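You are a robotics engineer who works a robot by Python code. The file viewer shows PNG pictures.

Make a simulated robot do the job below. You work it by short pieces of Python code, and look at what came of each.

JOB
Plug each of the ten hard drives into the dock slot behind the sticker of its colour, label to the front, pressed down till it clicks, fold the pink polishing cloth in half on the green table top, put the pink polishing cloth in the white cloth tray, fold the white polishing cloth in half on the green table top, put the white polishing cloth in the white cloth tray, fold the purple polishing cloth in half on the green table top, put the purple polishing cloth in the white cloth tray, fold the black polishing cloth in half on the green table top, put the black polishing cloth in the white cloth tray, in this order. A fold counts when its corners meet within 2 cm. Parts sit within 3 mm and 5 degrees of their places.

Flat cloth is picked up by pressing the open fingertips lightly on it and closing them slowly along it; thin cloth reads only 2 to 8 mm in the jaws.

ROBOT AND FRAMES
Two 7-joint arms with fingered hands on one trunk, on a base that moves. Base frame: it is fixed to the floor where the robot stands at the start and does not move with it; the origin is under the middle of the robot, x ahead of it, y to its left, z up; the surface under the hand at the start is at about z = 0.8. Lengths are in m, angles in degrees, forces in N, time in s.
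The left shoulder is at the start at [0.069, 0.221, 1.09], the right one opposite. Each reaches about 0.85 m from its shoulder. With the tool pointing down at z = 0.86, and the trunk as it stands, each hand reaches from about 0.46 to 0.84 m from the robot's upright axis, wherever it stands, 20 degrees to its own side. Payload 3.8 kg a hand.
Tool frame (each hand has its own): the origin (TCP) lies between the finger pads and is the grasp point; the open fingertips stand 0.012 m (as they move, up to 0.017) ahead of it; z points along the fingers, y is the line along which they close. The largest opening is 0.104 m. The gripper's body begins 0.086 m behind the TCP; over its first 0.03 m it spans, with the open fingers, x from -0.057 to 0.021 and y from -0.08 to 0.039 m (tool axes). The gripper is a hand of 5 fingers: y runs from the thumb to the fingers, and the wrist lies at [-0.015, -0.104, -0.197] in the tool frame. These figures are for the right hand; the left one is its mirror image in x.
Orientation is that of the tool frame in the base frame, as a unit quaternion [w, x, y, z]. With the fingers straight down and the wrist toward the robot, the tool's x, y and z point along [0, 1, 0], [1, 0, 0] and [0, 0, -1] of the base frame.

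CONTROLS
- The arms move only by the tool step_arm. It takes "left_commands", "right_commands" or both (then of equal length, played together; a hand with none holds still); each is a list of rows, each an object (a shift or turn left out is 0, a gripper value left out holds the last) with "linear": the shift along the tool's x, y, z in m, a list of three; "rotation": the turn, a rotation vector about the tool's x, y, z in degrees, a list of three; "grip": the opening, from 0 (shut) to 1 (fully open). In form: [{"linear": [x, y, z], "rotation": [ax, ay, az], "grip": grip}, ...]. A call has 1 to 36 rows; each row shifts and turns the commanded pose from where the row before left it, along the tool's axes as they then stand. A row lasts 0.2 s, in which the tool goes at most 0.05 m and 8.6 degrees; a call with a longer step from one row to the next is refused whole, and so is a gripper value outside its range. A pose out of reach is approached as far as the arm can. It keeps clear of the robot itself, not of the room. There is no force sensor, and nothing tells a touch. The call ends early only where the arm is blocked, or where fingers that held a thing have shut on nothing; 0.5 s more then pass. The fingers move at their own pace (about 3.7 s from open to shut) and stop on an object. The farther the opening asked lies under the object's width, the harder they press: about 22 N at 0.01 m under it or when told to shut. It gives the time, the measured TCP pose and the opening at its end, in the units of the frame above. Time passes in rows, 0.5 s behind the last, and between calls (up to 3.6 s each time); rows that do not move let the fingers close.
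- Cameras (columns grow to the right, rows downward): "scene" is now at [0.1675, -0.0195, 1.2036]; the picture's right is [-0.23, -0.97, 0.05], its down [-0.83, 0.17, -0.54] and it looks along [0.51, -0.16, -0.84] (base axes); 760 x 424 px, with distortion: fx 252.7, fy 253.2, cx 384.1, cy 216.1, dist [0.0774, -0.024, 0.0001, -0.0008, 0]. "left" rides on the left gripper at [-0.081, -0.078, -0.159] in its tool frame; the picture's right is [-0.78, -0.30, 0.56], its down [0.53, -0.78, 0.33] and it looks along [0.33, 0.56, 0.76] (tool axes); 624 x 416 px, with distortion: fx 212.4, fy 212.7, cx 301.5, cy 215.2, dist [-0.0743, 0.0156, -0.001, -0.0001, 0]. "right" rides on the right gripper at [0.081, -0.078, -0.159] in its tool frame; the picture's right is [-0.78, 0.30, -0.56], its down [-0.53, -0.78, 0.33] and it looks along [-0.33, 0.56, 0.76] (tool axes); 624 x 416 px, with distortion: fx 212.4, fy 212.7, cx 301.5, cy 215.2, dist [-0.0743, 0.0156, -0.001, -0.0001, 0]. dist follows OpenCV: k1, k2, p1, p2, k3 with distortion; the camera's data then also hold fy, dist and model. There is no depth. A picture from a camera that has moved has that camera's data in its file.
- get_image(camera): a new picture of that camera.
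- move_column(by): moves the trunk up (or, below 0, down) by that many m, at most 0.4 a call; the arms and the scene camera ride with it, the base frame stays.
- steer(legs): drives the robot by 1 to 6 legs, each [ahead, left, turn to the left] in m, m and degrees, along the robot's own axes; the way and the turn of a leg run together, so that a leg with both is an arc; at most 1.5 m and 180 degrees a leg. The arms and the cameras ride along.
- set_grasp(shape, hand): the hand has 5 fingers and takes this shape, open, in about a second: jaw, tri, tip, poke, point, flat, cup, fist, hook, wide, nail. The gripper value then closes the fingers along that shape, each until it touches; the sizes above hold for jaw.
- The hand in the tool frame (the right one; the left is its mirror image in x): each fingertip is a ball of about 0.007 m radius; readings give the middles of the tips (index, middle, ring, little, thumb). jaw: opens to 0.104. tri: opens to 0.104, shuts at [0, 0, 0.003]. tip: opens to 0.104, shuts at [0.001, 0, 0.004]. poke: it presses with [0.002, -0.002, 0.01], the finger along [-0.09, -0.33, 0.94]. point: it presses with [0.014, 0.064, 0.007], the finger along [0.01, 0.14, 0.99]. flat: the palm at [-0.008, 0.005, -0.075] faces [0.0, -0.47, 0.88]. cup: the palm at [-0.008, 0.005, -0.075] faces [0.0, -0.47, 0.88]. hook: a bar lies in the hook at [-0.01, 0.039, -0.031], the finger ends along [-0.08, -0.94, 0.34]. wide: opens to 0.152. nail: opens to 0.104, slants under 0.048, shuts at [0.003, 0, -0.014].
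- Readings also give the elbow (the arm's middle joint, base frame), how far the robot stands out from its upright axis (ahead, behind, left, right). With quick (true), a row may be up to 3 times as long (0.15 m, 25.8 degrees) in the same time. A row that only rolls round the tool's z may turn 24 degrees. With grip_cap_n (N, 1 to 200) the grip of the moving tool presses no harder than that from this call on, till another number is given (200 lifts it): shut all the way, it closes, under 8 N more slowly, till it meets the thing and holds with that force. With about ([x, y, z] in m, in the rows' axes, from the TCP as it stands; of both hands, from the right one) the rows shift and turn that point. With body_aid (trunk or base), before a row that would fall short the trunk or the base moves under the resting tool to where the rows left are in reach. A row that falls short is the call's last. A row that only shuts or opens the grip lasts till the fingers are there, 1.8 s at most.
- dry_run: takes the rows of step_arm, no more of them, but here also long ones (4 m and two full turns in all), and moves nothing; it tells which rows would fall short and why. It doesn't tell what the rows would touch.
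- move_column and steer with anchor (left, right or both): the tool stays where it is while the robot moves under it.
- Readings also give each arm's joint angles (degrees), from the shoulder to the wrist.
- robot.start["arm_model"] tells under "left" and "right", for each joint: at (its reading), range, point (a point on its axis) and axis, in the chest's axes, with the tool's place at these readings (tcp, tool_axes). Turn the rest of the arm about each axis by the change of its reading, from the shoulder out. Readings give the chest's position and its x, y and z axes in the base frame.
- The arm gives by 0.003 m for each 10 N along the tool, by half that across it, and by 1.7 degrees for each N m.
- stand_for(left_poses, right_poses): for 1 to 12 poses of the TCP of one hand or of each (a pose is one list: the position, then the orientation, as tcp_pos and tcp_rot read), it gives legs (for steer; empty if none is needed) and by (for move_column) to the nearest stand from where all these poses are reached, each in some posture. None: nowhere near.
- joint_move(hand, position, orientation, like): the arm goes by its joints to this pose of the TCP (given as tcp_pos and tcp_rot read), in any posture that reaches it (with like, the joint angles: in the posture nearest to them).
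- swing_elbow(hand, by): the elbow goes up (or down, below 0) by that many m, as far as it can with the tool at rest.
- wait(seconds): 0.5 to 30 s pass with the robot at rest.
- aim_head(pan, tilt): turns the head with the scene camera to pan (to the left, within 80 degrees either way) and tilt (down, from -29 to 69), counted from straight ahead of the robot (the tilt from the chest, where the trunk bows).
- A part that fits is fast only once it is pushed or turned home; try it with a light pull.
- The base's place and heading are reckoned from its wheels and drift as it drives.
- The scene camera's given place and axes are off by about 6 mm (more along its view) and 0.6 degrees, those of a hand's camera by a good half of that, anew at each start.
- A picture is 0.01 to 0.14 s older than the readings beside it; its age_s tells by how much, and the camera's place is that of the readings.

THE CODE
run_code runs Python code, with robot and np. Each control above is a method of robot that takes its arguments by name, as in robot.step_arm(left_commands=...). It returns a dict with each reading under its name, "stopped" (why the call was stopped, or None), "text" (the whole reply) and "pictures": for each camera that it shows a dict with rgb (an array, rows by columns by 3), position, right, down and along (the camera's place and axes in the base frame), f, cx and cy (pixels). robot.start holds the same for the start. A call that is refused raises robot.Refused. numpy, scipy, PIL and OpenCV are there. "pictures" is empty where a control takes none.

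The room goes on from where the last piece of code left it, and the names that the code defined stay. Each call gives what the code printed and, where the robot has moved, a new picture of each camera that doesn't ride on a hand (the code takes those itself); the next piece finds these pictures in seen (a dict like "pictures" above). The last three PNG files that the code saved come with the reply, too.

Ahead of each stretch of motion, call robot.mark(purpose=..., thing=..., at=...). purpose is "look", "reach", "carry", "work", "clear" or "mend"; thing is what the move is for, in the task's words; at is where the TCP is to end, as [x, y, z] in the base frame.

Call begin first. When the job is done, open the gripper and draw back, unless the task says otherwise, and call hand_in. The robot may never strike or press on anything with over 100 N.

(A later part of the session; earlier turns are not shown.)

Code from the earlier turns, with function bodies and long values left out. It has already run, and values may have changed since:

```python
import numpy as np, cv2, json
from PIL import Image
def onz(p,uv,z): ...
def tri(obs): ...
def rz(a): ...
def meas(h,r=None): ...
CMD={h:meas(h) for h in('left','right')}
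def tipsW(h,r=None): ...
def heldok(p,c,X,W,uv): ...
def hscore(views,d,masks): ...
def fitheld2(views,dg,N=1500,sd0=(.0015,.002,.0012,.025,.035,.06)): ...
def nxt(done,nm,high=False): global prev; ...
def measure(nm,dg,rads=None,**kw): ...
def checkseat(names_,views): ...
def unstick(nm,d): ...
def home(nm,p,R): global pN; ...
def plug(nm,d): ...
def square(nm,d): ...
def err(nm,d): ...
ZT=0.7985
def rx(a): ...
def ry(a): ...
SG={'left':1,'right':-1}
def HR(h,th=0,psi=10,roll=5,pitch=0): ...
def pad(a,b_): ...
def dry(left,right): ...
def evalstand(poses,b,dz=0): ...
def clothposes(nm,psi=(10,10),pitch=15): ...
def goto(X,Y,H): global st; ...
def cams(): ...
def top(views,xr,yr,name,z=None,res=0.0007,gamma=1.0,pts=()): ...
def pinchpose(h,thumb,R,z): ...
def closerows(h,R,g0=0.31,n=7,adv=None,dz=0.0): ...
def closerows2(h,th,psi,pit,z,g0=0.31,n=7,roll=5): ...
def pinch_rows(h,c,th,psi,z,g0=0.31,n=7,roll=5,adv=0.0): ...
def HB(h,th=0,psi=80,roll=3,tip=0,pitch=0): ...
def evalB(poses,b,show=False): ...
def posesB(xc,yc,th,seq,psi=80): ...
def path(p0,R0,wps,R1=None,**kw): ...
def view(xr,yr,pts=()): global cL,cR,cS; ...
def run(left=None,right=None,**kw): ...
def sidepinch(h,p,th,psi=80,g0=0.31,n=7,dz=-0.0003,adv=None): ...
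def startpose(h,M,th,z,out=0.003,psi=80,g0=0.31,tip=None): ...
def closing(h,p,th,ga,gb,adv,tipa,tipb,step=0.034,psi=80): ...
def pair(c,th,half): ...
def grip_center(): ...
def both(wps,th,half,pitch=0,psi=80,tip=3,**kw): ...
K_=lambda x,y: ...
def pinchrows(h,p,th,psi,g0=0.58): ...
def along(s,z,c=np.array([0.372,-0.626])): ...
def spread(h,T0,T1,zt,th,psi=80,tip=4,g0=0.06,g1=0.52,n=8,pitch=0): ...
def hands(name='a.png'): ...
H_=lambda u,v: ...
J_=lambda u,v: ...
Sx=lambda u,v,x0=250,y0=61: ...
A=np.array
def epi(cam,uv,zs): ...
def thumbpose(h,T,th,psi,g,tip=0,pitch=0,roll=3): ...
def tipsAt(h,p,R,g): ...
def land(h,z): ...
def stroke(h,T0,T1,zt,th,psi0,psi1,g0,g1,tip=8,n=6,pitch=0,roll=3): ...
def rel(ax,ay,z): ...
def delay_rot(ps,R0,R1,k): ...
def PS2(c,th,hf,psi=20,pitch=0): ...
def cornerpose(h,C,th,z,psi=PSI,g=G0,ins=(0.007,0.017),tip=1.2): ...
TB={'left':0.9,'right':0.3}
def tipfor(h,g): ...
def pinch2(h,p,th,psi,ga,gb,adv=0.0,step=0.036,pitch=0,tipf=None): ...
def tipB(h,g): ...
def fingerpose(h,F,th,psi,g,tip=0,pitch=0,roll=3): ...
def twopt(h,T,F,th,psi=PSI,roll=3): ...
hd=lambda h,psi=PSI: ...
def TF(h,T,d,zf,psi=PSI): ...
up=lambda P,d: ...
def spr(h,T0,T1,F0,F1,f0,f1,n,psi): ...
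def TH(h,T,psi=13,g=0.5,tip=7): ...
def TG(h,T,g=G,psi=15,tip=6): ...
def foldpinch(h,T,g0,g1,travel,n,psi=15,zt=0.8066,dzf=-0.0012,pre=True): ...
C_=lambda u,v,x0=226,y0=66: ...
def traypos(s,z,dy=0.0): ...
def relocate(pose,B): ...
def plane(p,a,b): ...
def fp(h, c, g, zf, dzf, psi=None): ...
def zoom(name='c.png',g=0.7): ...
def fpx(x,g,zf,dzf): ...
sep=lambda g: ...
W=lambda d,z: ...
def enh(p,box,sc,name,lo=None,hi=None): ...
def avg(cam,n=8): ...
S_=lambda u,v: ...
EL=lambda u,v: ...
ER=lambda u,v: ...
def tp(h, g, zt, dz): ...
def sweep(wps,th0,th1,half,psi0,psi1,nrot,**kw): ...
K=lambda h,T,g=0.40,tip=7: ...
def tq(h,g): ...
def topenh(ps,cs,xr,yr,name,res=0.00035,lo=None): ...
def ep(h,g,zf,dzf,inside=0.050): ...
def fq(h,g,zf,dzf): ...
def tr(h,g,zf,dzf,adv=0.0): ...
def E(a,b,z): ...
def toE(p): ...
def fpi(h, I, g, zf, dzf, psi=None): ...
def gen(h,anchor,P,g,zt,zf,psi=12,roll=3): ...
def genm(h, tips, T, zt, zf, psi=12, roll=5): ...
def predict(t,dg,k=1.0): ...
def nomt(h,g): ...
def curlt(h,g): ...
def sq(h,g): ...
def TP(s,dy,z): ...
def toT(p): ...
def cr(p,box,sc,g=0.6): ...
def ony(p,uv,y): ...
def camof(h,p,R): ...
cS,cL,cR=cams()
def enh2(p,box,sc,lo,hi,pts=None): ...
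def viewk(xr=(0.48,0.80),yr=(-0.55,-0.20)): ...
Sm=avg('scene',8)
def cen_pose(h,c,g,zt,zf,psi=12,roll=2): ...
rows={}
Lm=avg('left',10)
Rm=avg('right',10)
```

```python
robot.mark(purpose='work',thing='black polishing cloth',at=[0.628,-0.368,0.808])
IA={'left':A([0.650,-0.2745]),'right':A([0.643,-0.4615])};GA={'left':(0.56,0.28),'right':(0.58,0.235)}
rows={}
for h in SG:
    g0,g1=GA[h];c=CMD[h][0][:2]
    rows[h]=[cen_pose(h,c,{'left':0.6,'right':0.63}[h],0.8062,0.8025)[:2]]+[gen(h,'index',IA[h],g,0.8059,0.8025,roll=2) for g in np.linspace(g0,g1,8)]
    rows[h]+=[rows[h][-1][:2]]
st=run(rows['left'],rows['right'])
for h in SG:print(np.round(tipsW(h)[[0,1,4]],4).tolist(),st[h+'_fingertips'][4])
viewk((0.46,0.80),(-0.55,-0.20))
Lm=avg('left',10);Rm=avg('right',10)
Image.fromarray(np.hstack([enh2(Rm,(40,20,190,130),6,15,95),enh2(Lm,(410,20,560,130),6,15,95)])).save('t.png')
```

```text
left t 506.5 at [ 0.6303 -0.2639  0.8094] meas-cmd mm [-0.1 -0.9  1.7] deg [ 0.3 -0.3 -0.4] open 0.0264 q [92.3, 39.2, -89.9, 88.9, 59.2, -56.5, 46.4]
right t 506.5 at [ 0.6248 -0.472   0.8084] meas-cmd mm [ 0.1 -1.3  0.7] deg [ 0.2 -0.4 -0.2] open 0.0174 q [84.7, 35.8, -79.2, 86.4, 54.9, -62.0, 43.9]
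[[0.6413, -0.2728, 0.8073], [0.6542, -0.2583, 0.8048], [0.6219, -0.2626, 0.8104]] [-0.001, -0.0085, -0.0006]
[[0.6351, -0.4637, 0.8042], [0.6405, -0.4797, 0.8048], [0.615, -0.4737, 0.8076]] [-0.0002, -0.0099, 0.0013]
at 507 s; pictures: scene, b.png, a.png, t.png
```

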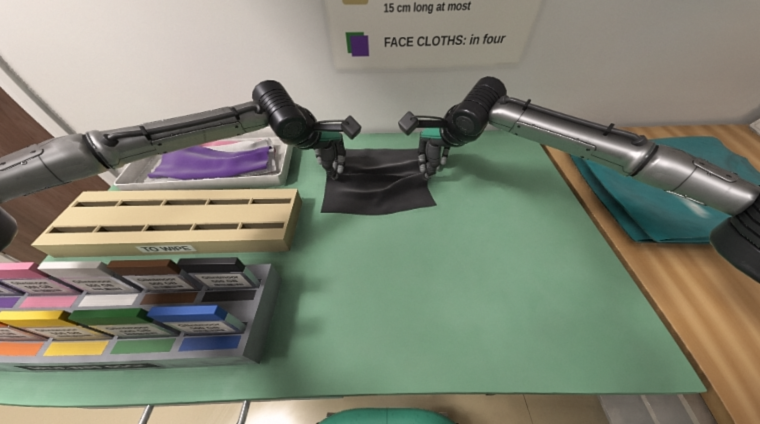

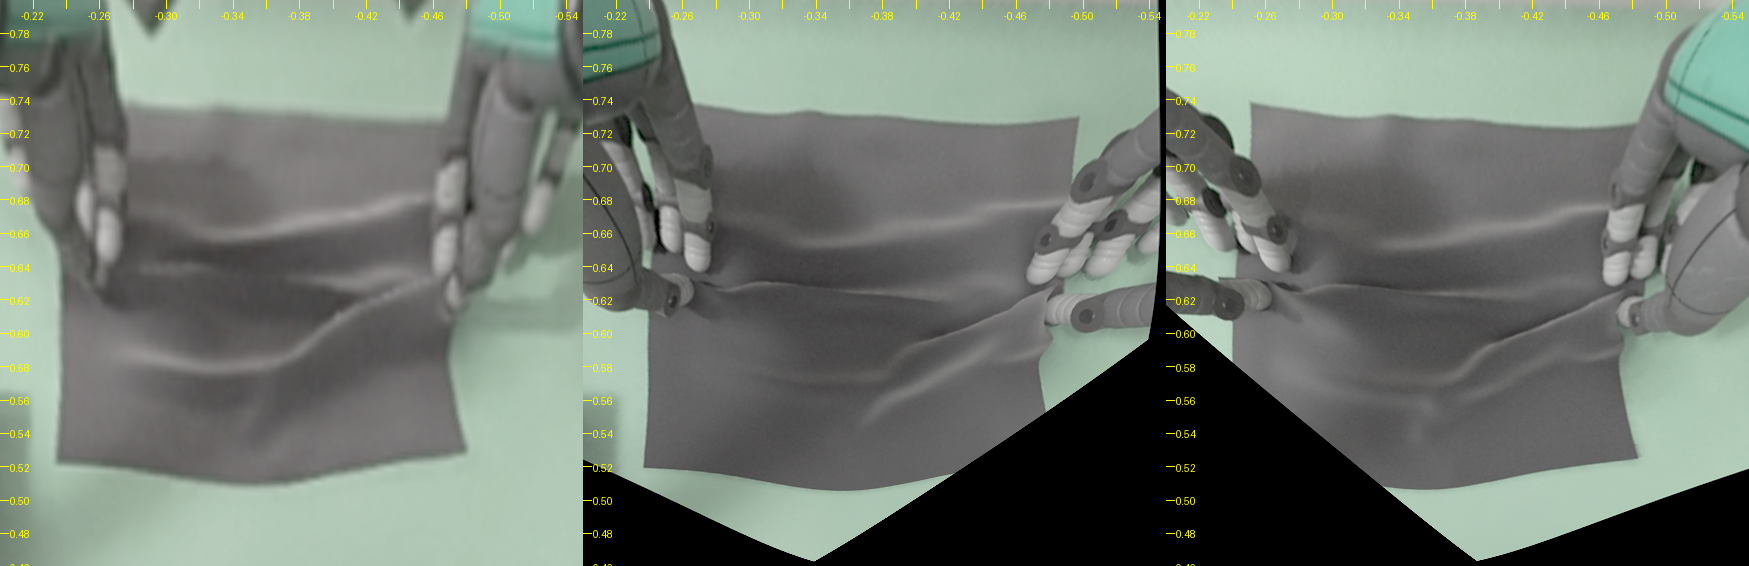

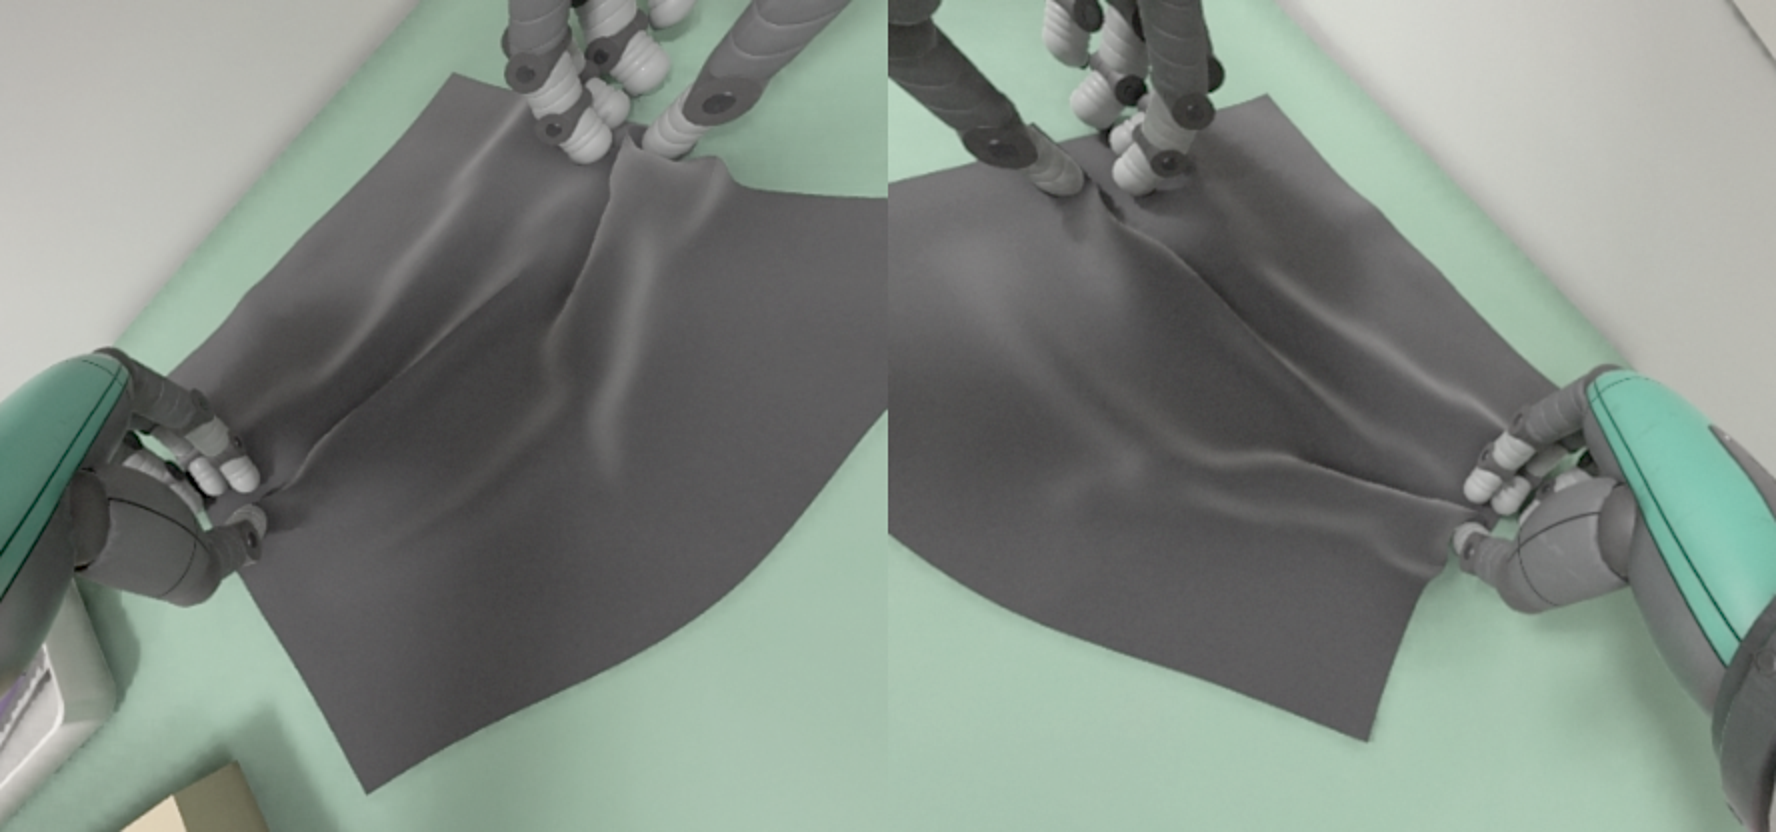

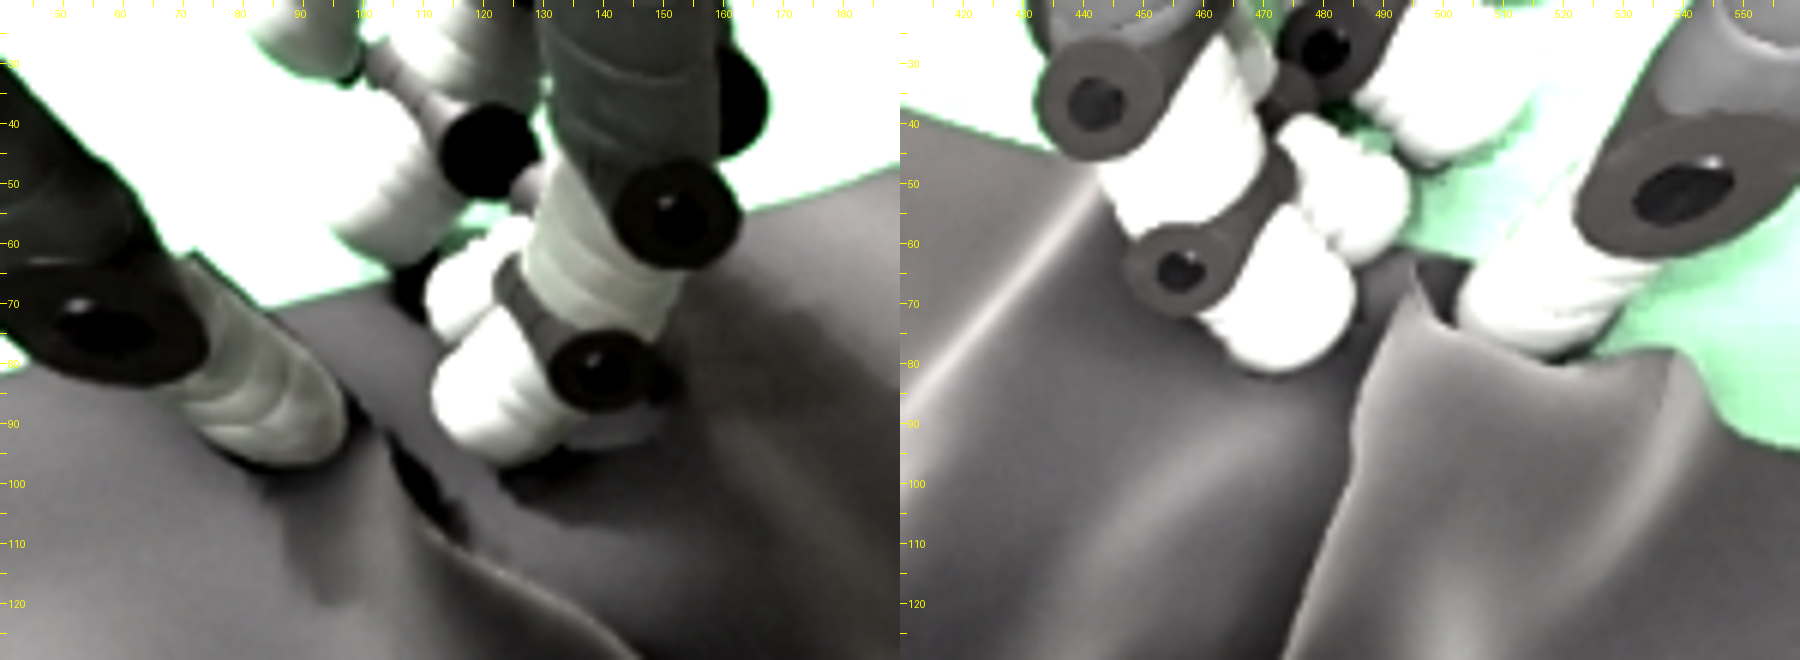

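```python
print('rack corner',onz(cL,A([296,381.]),0.837))
robot.mark(purpose='mend',thing='black polishing cloth',at=[0.52,-0.37,0.81])
T0={'left':A([0.540,-0.257]),'right':A([0.544,-0.463])};D={'left':A([-0.044,-0.008]),'right':A([-0.056,-0.008])}
rows={}
for h in SG:
    p,R=CMD[h];k=lambda T,z:K(h,[T[0],T[1],z])
    a=k(T0[h],0.822)
    rows[h]=[(p+A([0,0,0.012]),R,0.40)]+path(p+A([0,0,0.012]),R,[0.5*(p+a[0])+A([0,0,0.018]),a[0]],a[1],n=3)
    rows[h]+=[k(T0[h],0.81)[:2],k(T0[h],0.8042)[:2]]+[k(T0[h]+D[h]*f,0.804)[:2] for f in (0.1,0.28,0.46,0.64,0.82,1.0)]
st=run(rows['left'],rows['right'])
for h in SG:print(np.round(tipsW(h)[[0,1,4]],4).tolist())
viewk((0.44,0.78),(-0.55,-0.20))
```

```text
rack corner [ 0.54973238 -0.22107737  0.837     ]
left t 509.7 at [ 0.525  -0.2724  0.8142] meas-cmd mm [ 1.7 -0.3  3.7] deg [ 0.1 -0.3 -0. ] open 0.0416 q [87.2, 53.8, -90.7, 121.1, 35.9, -60.1, 69.8]
right t 509.7 at [ 0.5175 -0.4672  0.8134] meas-cmd mm [ 1.6 -0.5  2.9] deg [ 0.3 -0.5 -0. ] open 0.0417 q [77.4, 53.5, -80.3, 120.8, 34.5, -62.5, 65.5]
[[0.5509, -0.2851, 0.8134], [0.5552, -0.2689, 0.8137], [0.4984, -0.2653, 0.8076]]
[[0.5444, -0.4564, 0.8139], [0.5472, -0.4737, 0.813], [0.4899, -0.471, 0.8066]]
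at 510 s; pictures: scene, c.png, b.png, a.png
```

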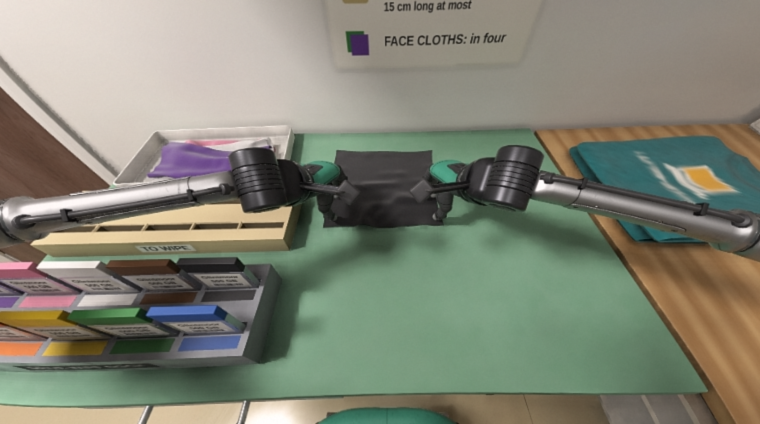

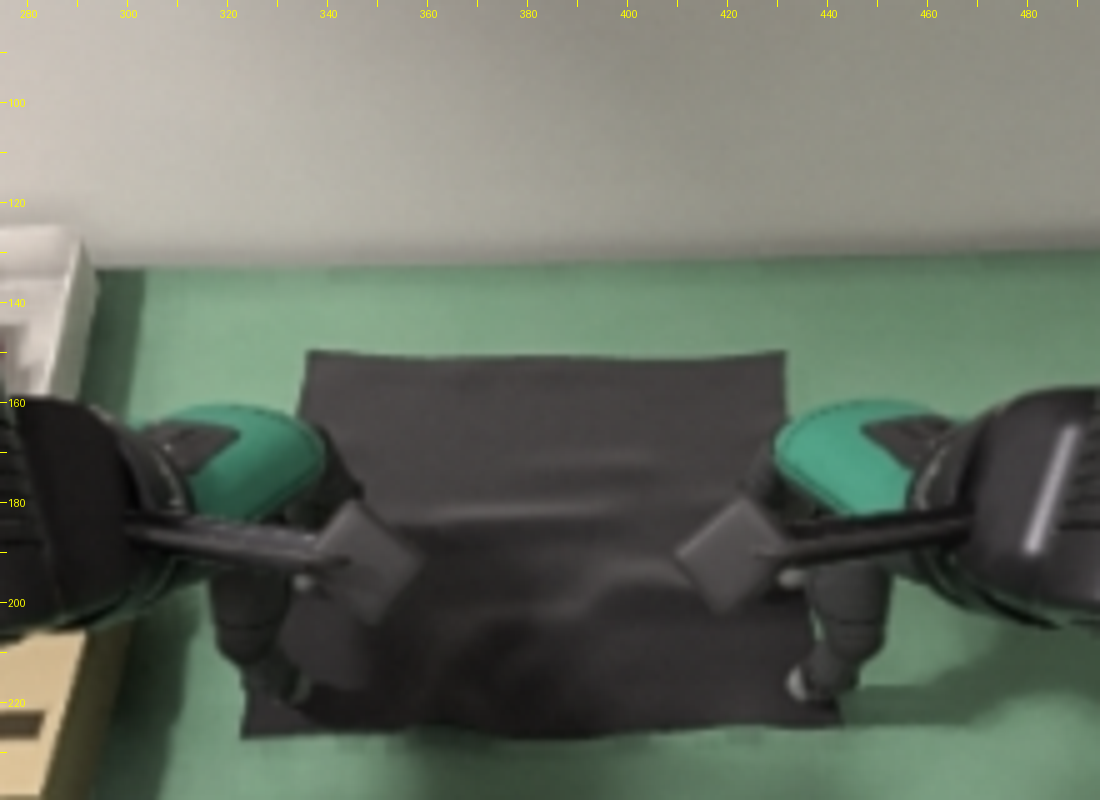

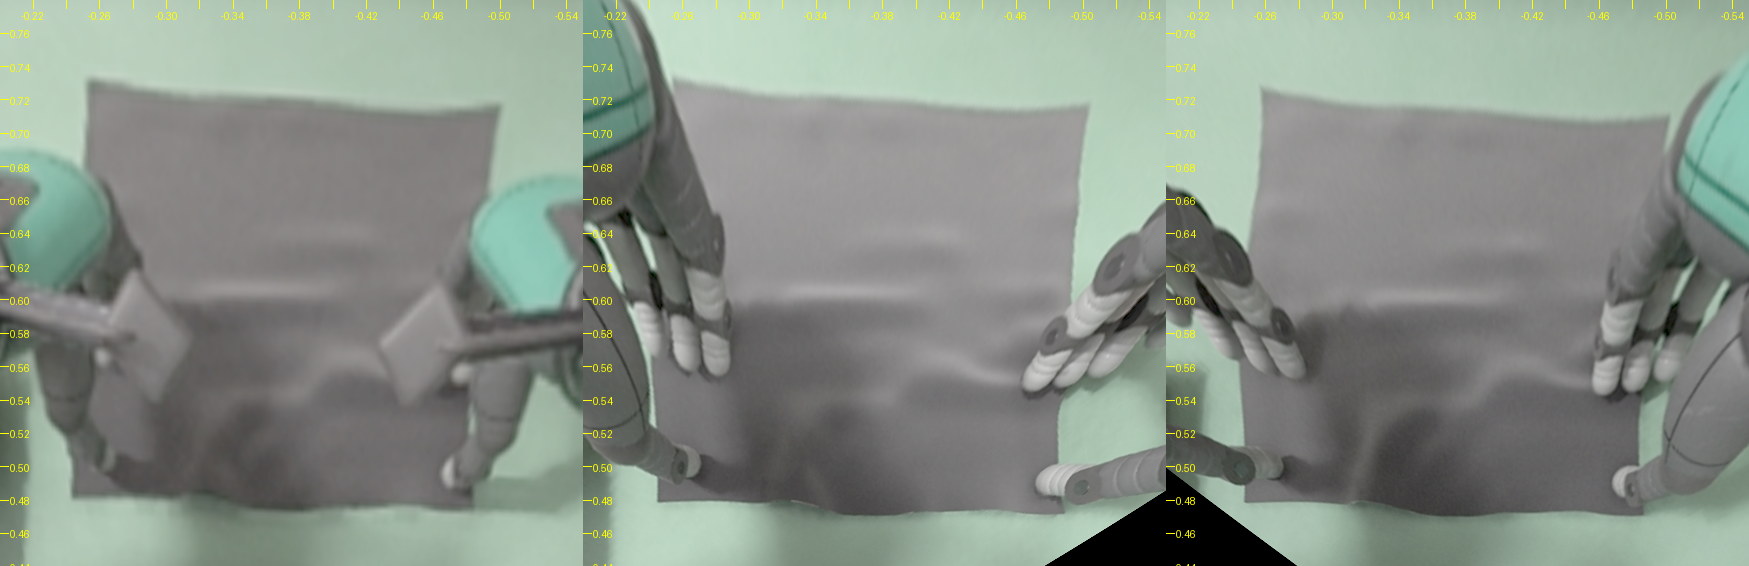

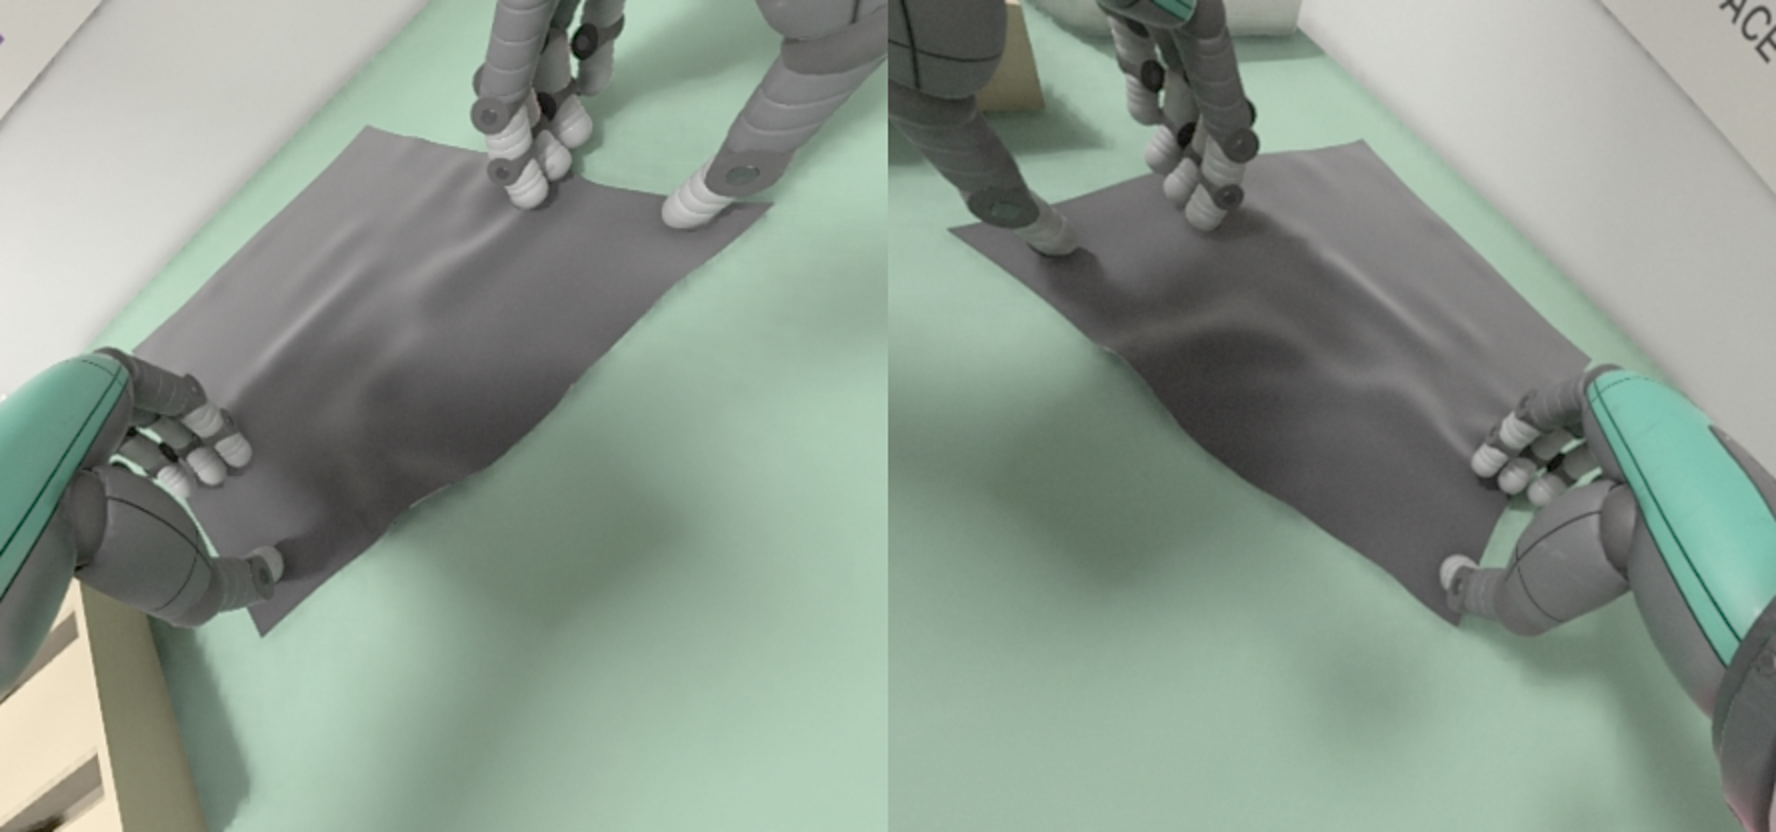

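```python
cn={'NL':onz(cL,A([180+262/2,637/2]),ZT+0.001),'NR':onz(cR,A([(1458-888)/2,627/2]),ZT+0.001),'FL':onz(cR,A([(1363-888)/2,140/2]),ZT+0.001),'FR':onz(cL,A([180+367/2,126/2]),ZT+0.001)}
print(cn)
th=-0.042;ex=rz(th)[:,0];ey=rz(th)[:,1]
MID={'left':A([0.604,-0.264]),'right':A([0.595,-0.4735])}
robot.mark(purpose='work',thing='black polishing cloth',at=[0.612,-0.37,0.81])
rows={};g=0.38
for h in SG:
    p,R=CMD[h];T=MID[h]-ex[:2]*0.026
    k=lambda T,zt,zf:gen(h,'thumb',T,g,zt,zf,roll=2)
    a=k(T,0.816,0.817)
    rows[h]=[(p+A([0,0,0.01]),R,g)]+path(p+A([0,0,0.01]),R,[0.5*(p+a[0])+A([0,0,0.012]),a[0]],a[1],n=3)
    rows[h]+=[k(T,0.809,0.810)[:2],k(T,0.8042,0.8055)[:2]]+[k(T+ex[:2]*d,0.804,0.8053)[:2] for d in (0.002,0.008,0.014)]
st=run(rows['left'],rows['right'])
for h in SG:print(np.round(tipsW(h)[[0,1,4]],4).tolist())
viewk((0.44,0.78),(-0.55,-0.20))
def prof():
    global Lm,Rm
    Lm=avg('left',8);Rm=avg('right',8)
    Image.fromarray(np.hstack([enh2(Rm,(30,20,190,140),5,15,100),enh2(Lm,(410,20,570,140),5,15,100)])).save('t.png')
prof()
```

```text
{'NL': array([ 0.4782672 , -0.24524423,  0.7995    ]), 'NR': array([ 0.47099959, -0.4874027 ,  0.7995    ]), 'FL': array([ 0.72622276, -0.25916678,  0.7995    ]), 'FR': array([ 0.71347652, -0.50200874,  0.7995    ])}
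left t 512.1 at [ 0.616  -0.2721  0.8119] meas-cmd mm [-2.7 -1.8  3.7] deg [ 0.   0.2 -0. ] open 0.041 q [91.2, 42.2, -90.3, 96.4, 50.7, -55.2, 55.1]
right t 512.1 at [ 0.6082 -0.4696  0.8109] meas-cmd mm [-2.  -1.1  2.7] deg [ 0.1  0.1 -0.1] open 0.0406 q [83.5, 40.5, -80.5, 95.4, 48.1, -59.2, 50.4]
[[0.6411, -0.2845, 0.8096], [0.6447, -0.2681, 0.8088], [0.5864, -0.2647, 0.8074]]
[[0.6339, -0.4596, 0.8091], [0.6363, -0.4757, 0.8075], [0.5778, -0.4749, 0.8066]]
at 512 s; pictures: scene, b.png, a.png, t.png
```

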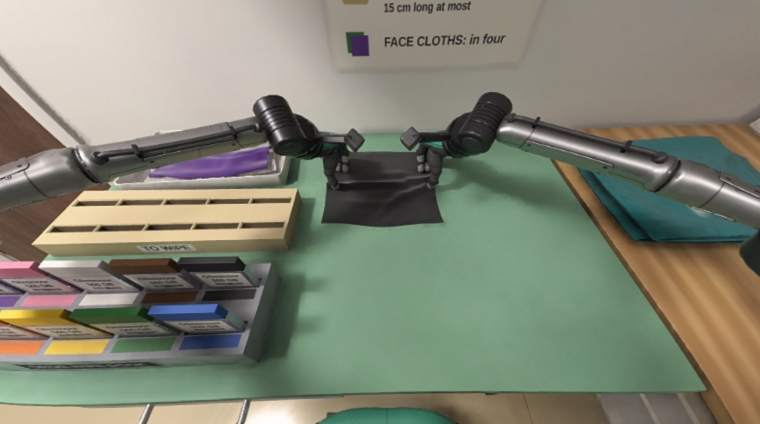

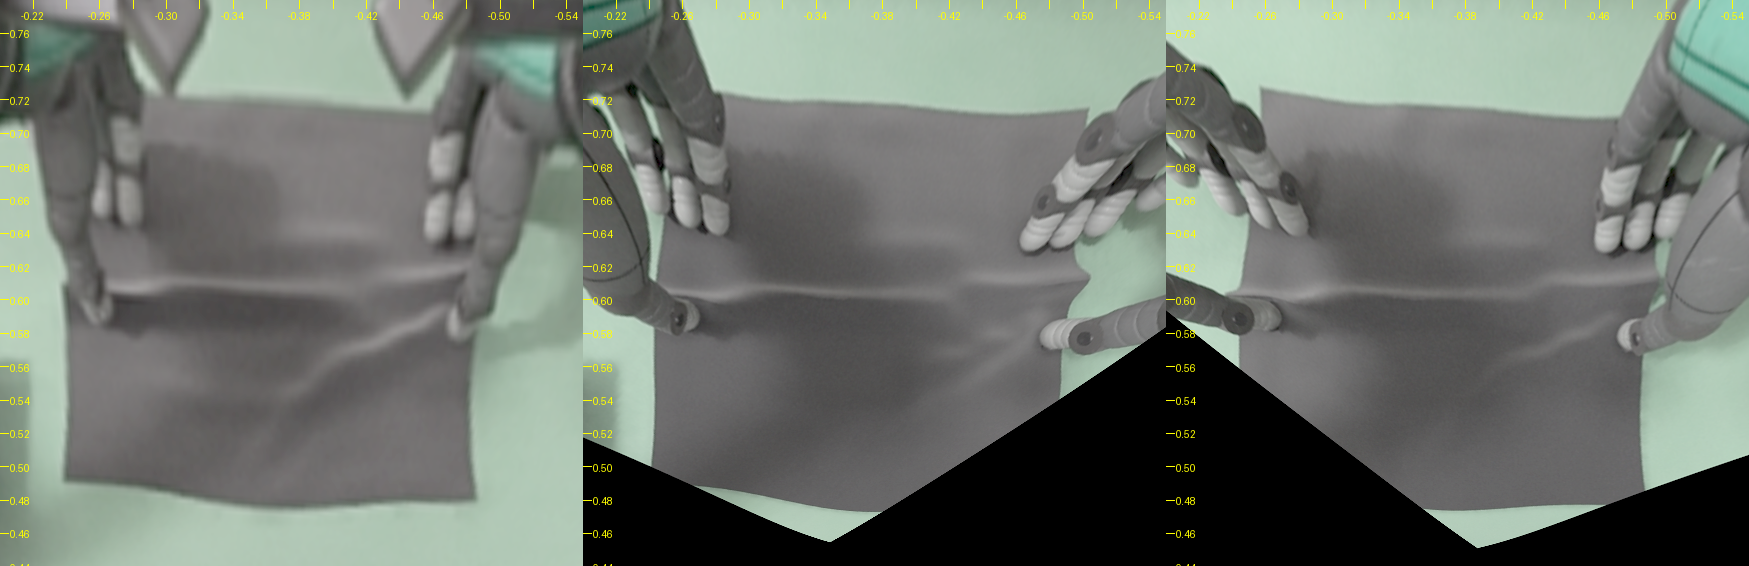

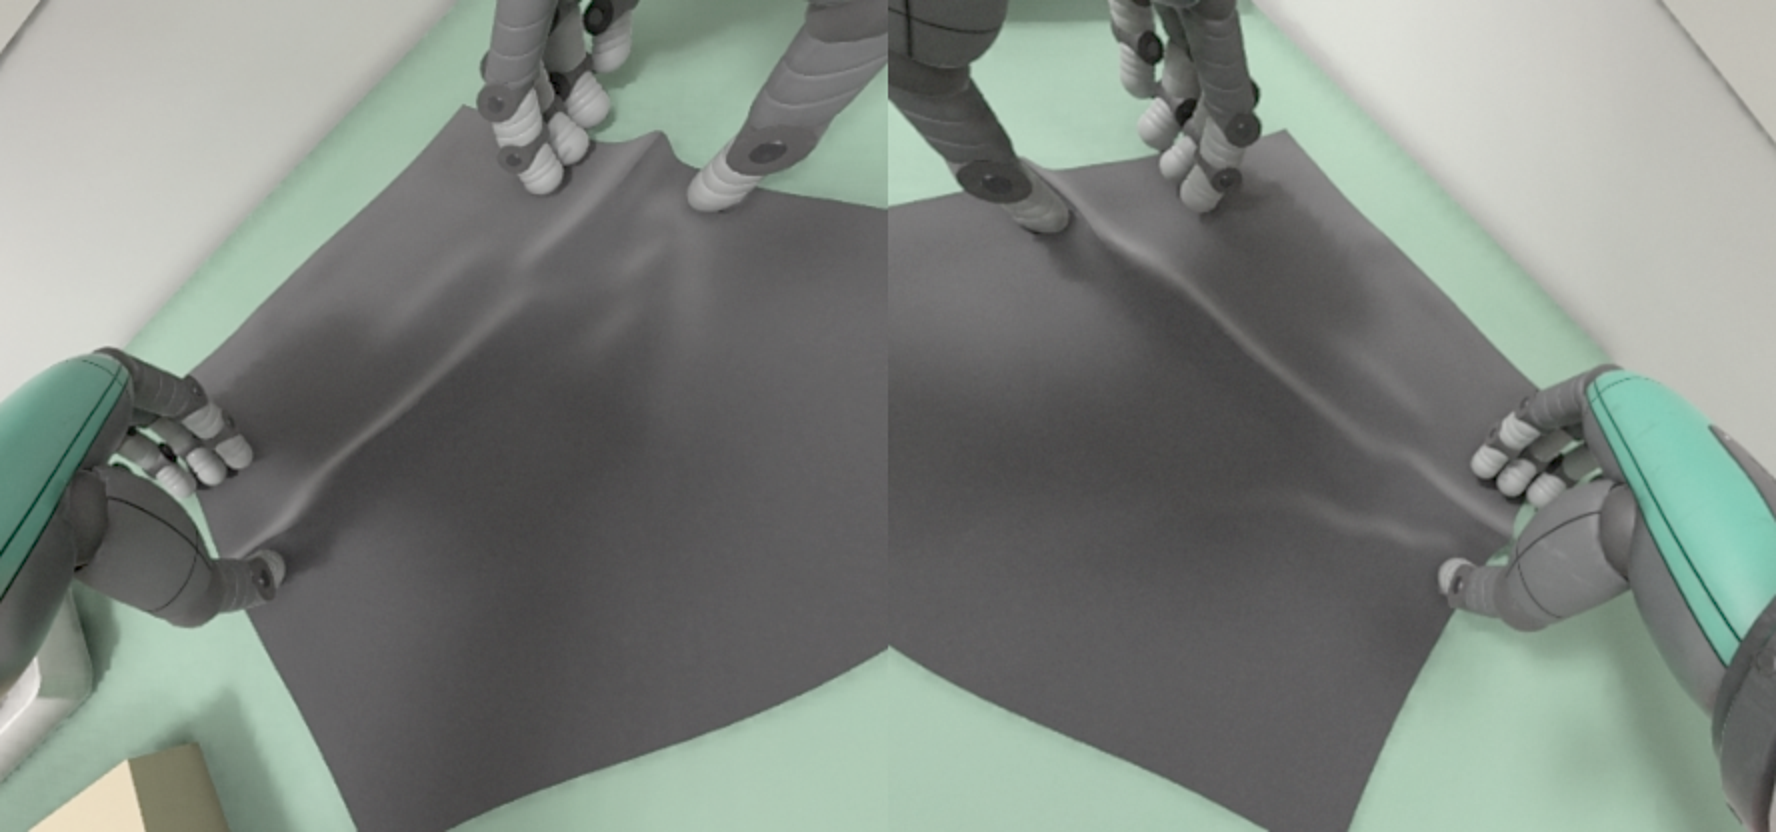

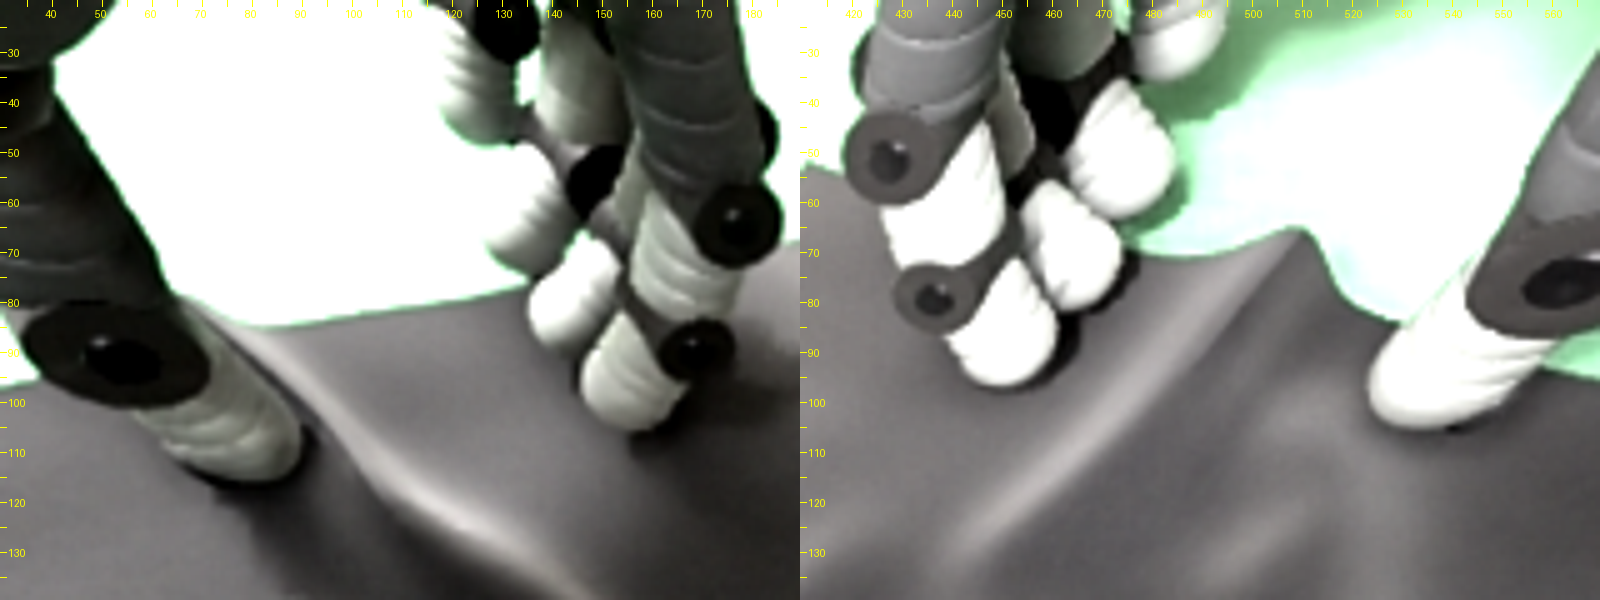

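```python
IL=A([0.643,-0.2825]);TR=MID['right']-ex[:2]*0.012
l=[gen('left','index',IL,g,0.8075,0.8055,roll=2)[:2],gen('left','index',IL,g,0.8075,0.8024,roll=2)[:2]]+[gen('left','index',IL-ex[:2]*d,g,0.8075,0.8022,roll=2)[:2] for d in (0.003,0.009,0.015,0.021,0.026)]
r=[gen('right','thumb',TR+ex[:2]*d,g,0.8038,0.8058,roll=2)[:2] for d in (0.002,0.004,0.006,0.008,0.010,0.012,0.014)]
st=run(l,r)
for h in SG:print(np.round(tipsW(h)[[0,1,4]],4).tolist())
viewk((0.44,0.78),(-0.55,-0.20));prof()
```

```text
left t 514.2 at [ 0.5929 -0.2696  0.8116] meas-cmd mm [ 0.4 -0.8  3.2] deg [ 0.1 -0.5  0. ] open 0.039 q [93.4, 42.3, -91.1, 97.8, 57.5, -60.1, 52.9]
right t 514.2 at [ 0.6231 -0.4705  0.8108] meas-cmd mm [-1.1 -1.4  2.4] deg [-0.1  0.3 -0.1] open 0.0393 q [83.7, 39.0, -80.1, 92.1, 48.4, -58.1, 48.8]
[[0.6176, -0.2818, 0.8064], [0.6211, -0.2654, 0.8057], [0.5657, -0.262, 0.8096]]
[[0.6488, -0.4605, 0.8092], [0.6512, -0.4766, 0.8076], [0.5943, -0.4755, 0.8069]]
at 514 s; pictures: scene, b.png, a.png, t.png
```

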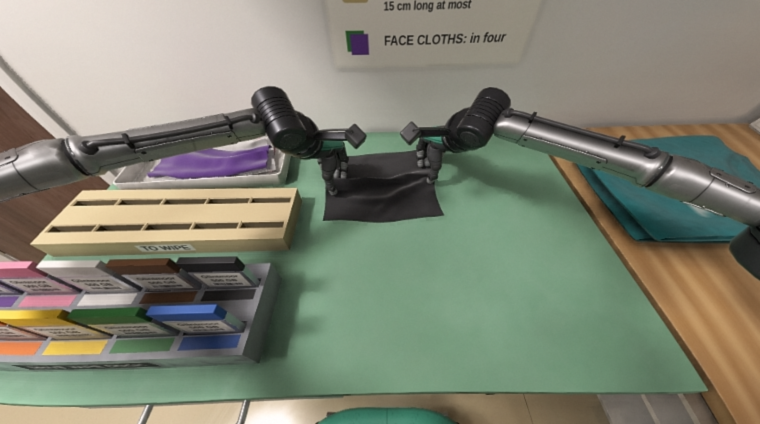

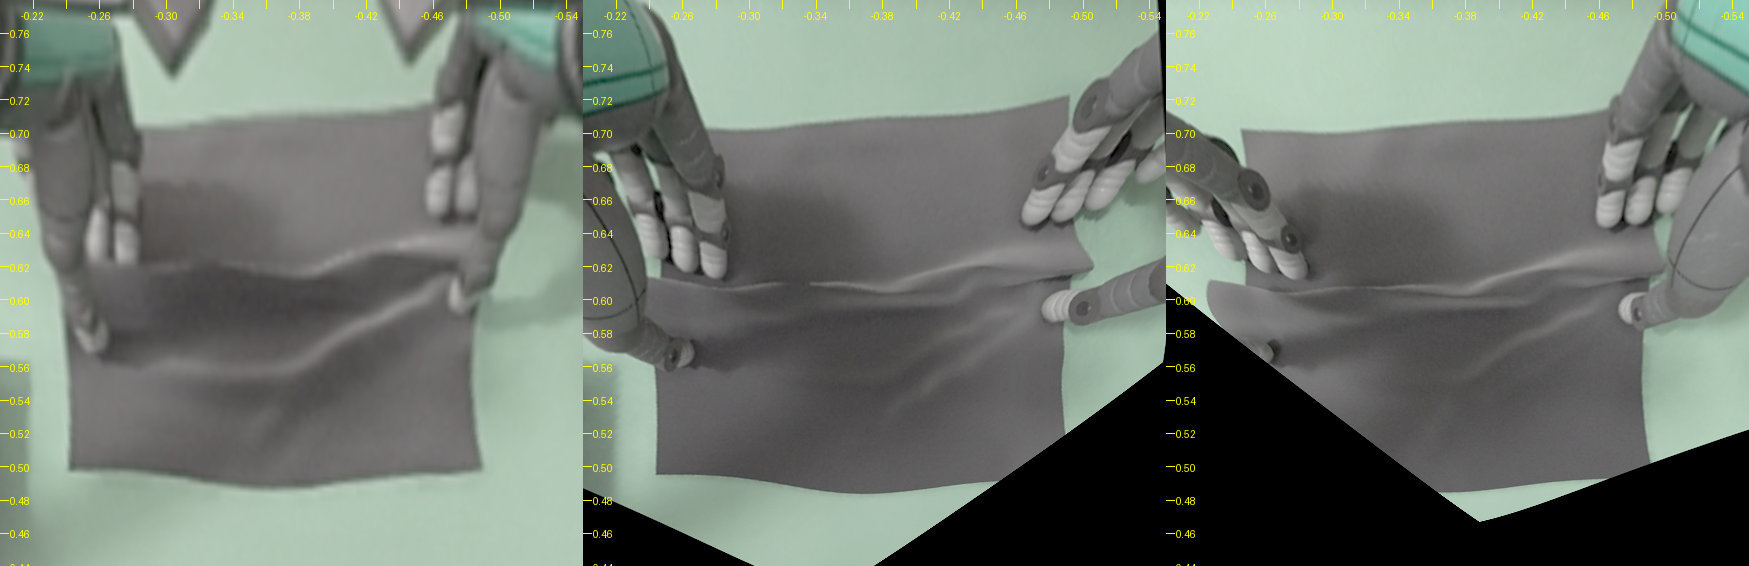

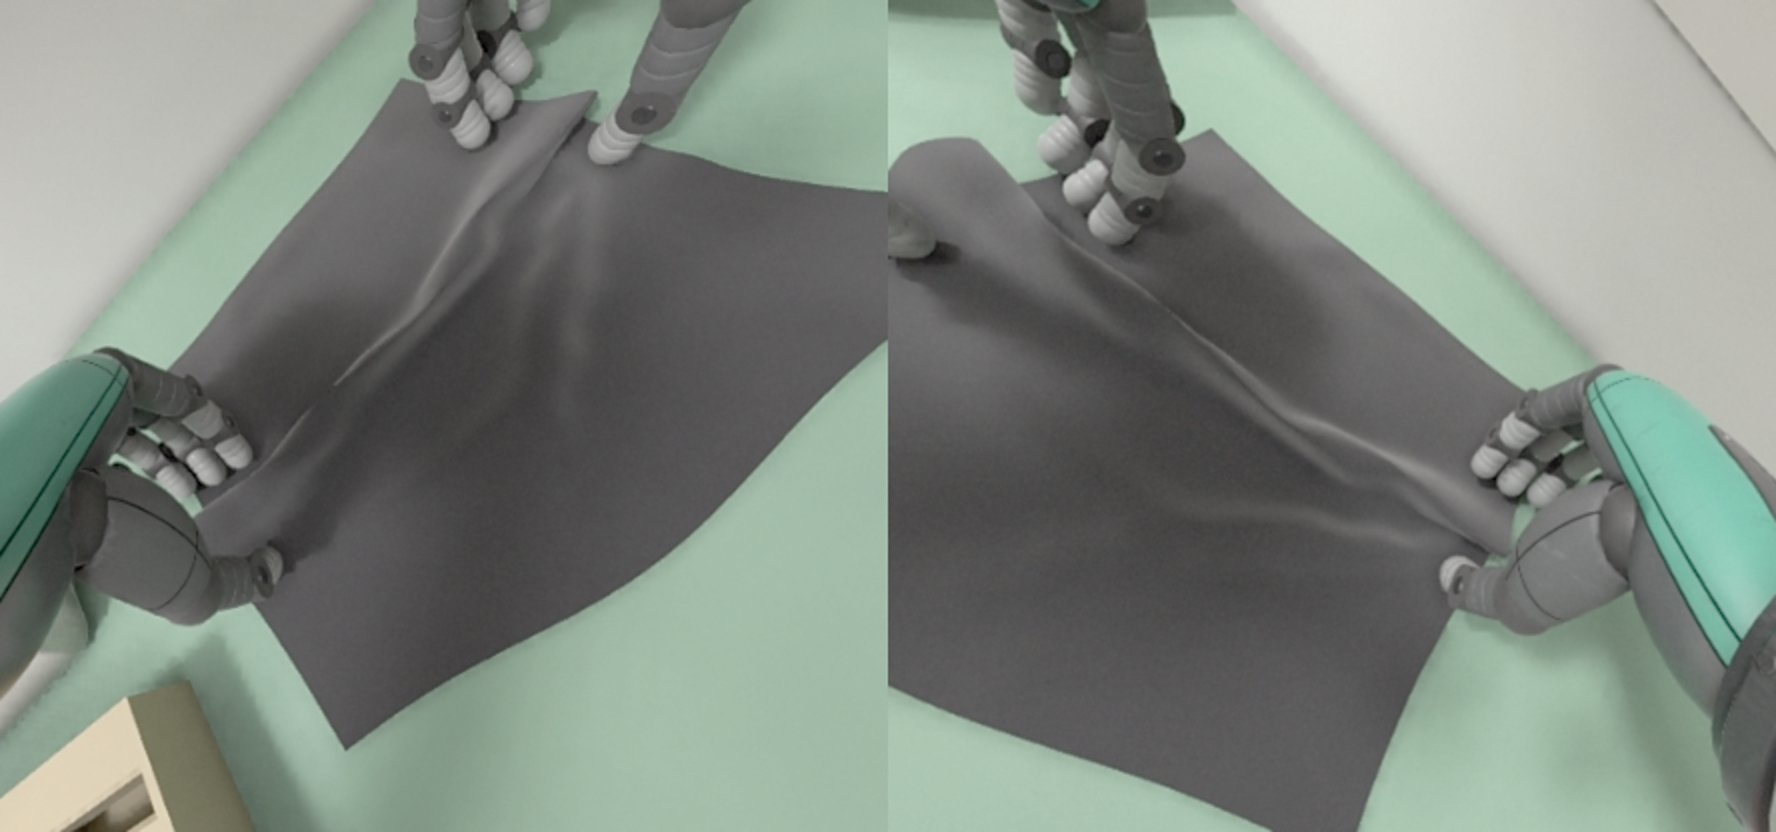

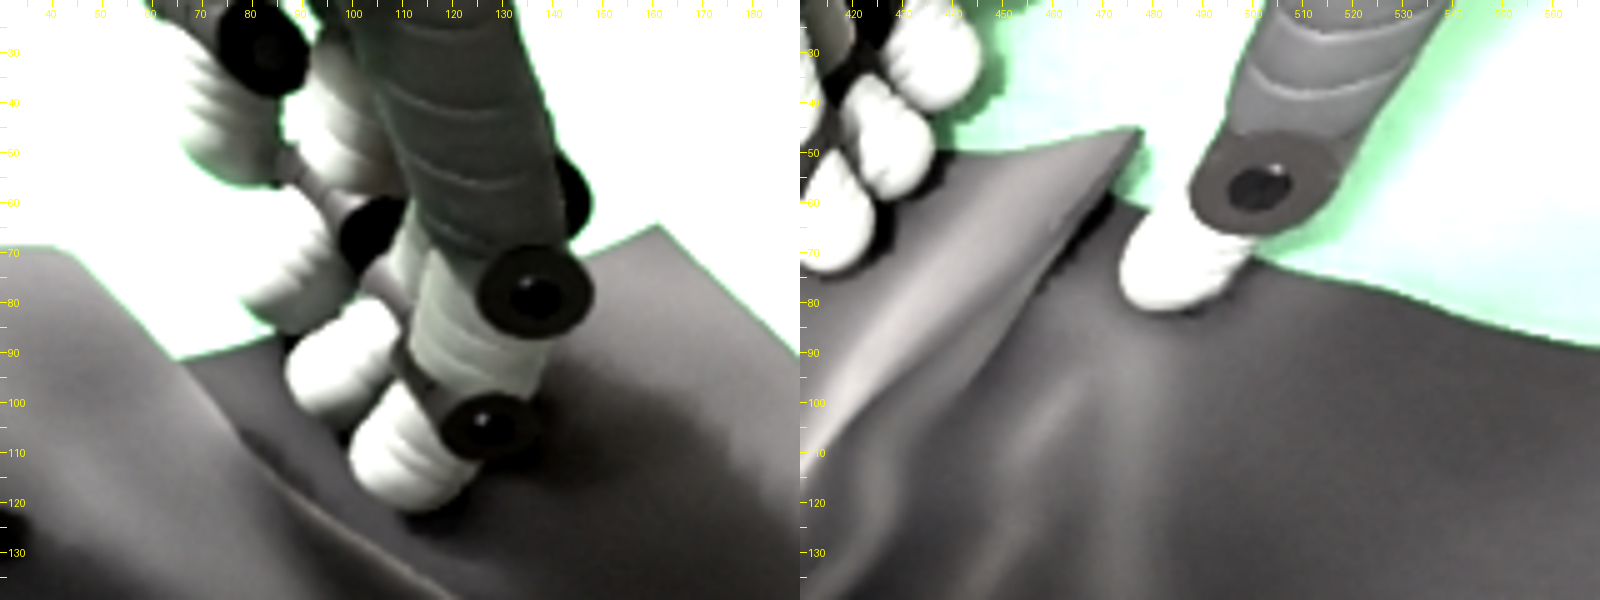

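```python
viewk();prof()
for h in SG:
    print(h,CMD[h][0].round(4),meas(h)[0].round(4));print(tipsW(h).round(4))
print(IL,TR,MID,g,th,TB)
```

```text
left [ 0.5925 -0.2688  0.8084] [ 0.5929 -0.2696  0.8116]
[[ 0.6176 -0.2818  0.8064]
 [ 0.6211 -0.2654  0.8057]
 [ 0.6259 -0.2498  0.8095]
 [ 0.6314 -0.2359  0.8204]
 [ 0.5657 -0.262   0.8096]]
right [ 0.6242 -0.4691  0.8084] [ 0.6231 -0.4705  0.8108]
[[ 0.6488 -0.4605  0.8092]
 [ 0.6512 -0.4766  0.8076]
 [ 0.6541 -0.494   0.8116]
 [ 0.6584 -0.5071  0.8232]
 [ 0.5943 -0.4755  0.8069]]
[ 0.643  -0.2825] [ 0.58301058 -0.47299615] {'left': array([ 0.604, -0.264]), 'right': array([ 0.595 , -0.4735])} 0.38 -0.042 {'left': 0.9, 'right': 0.3}
at 514 s; pictures: b.png, a.png, t.png
```

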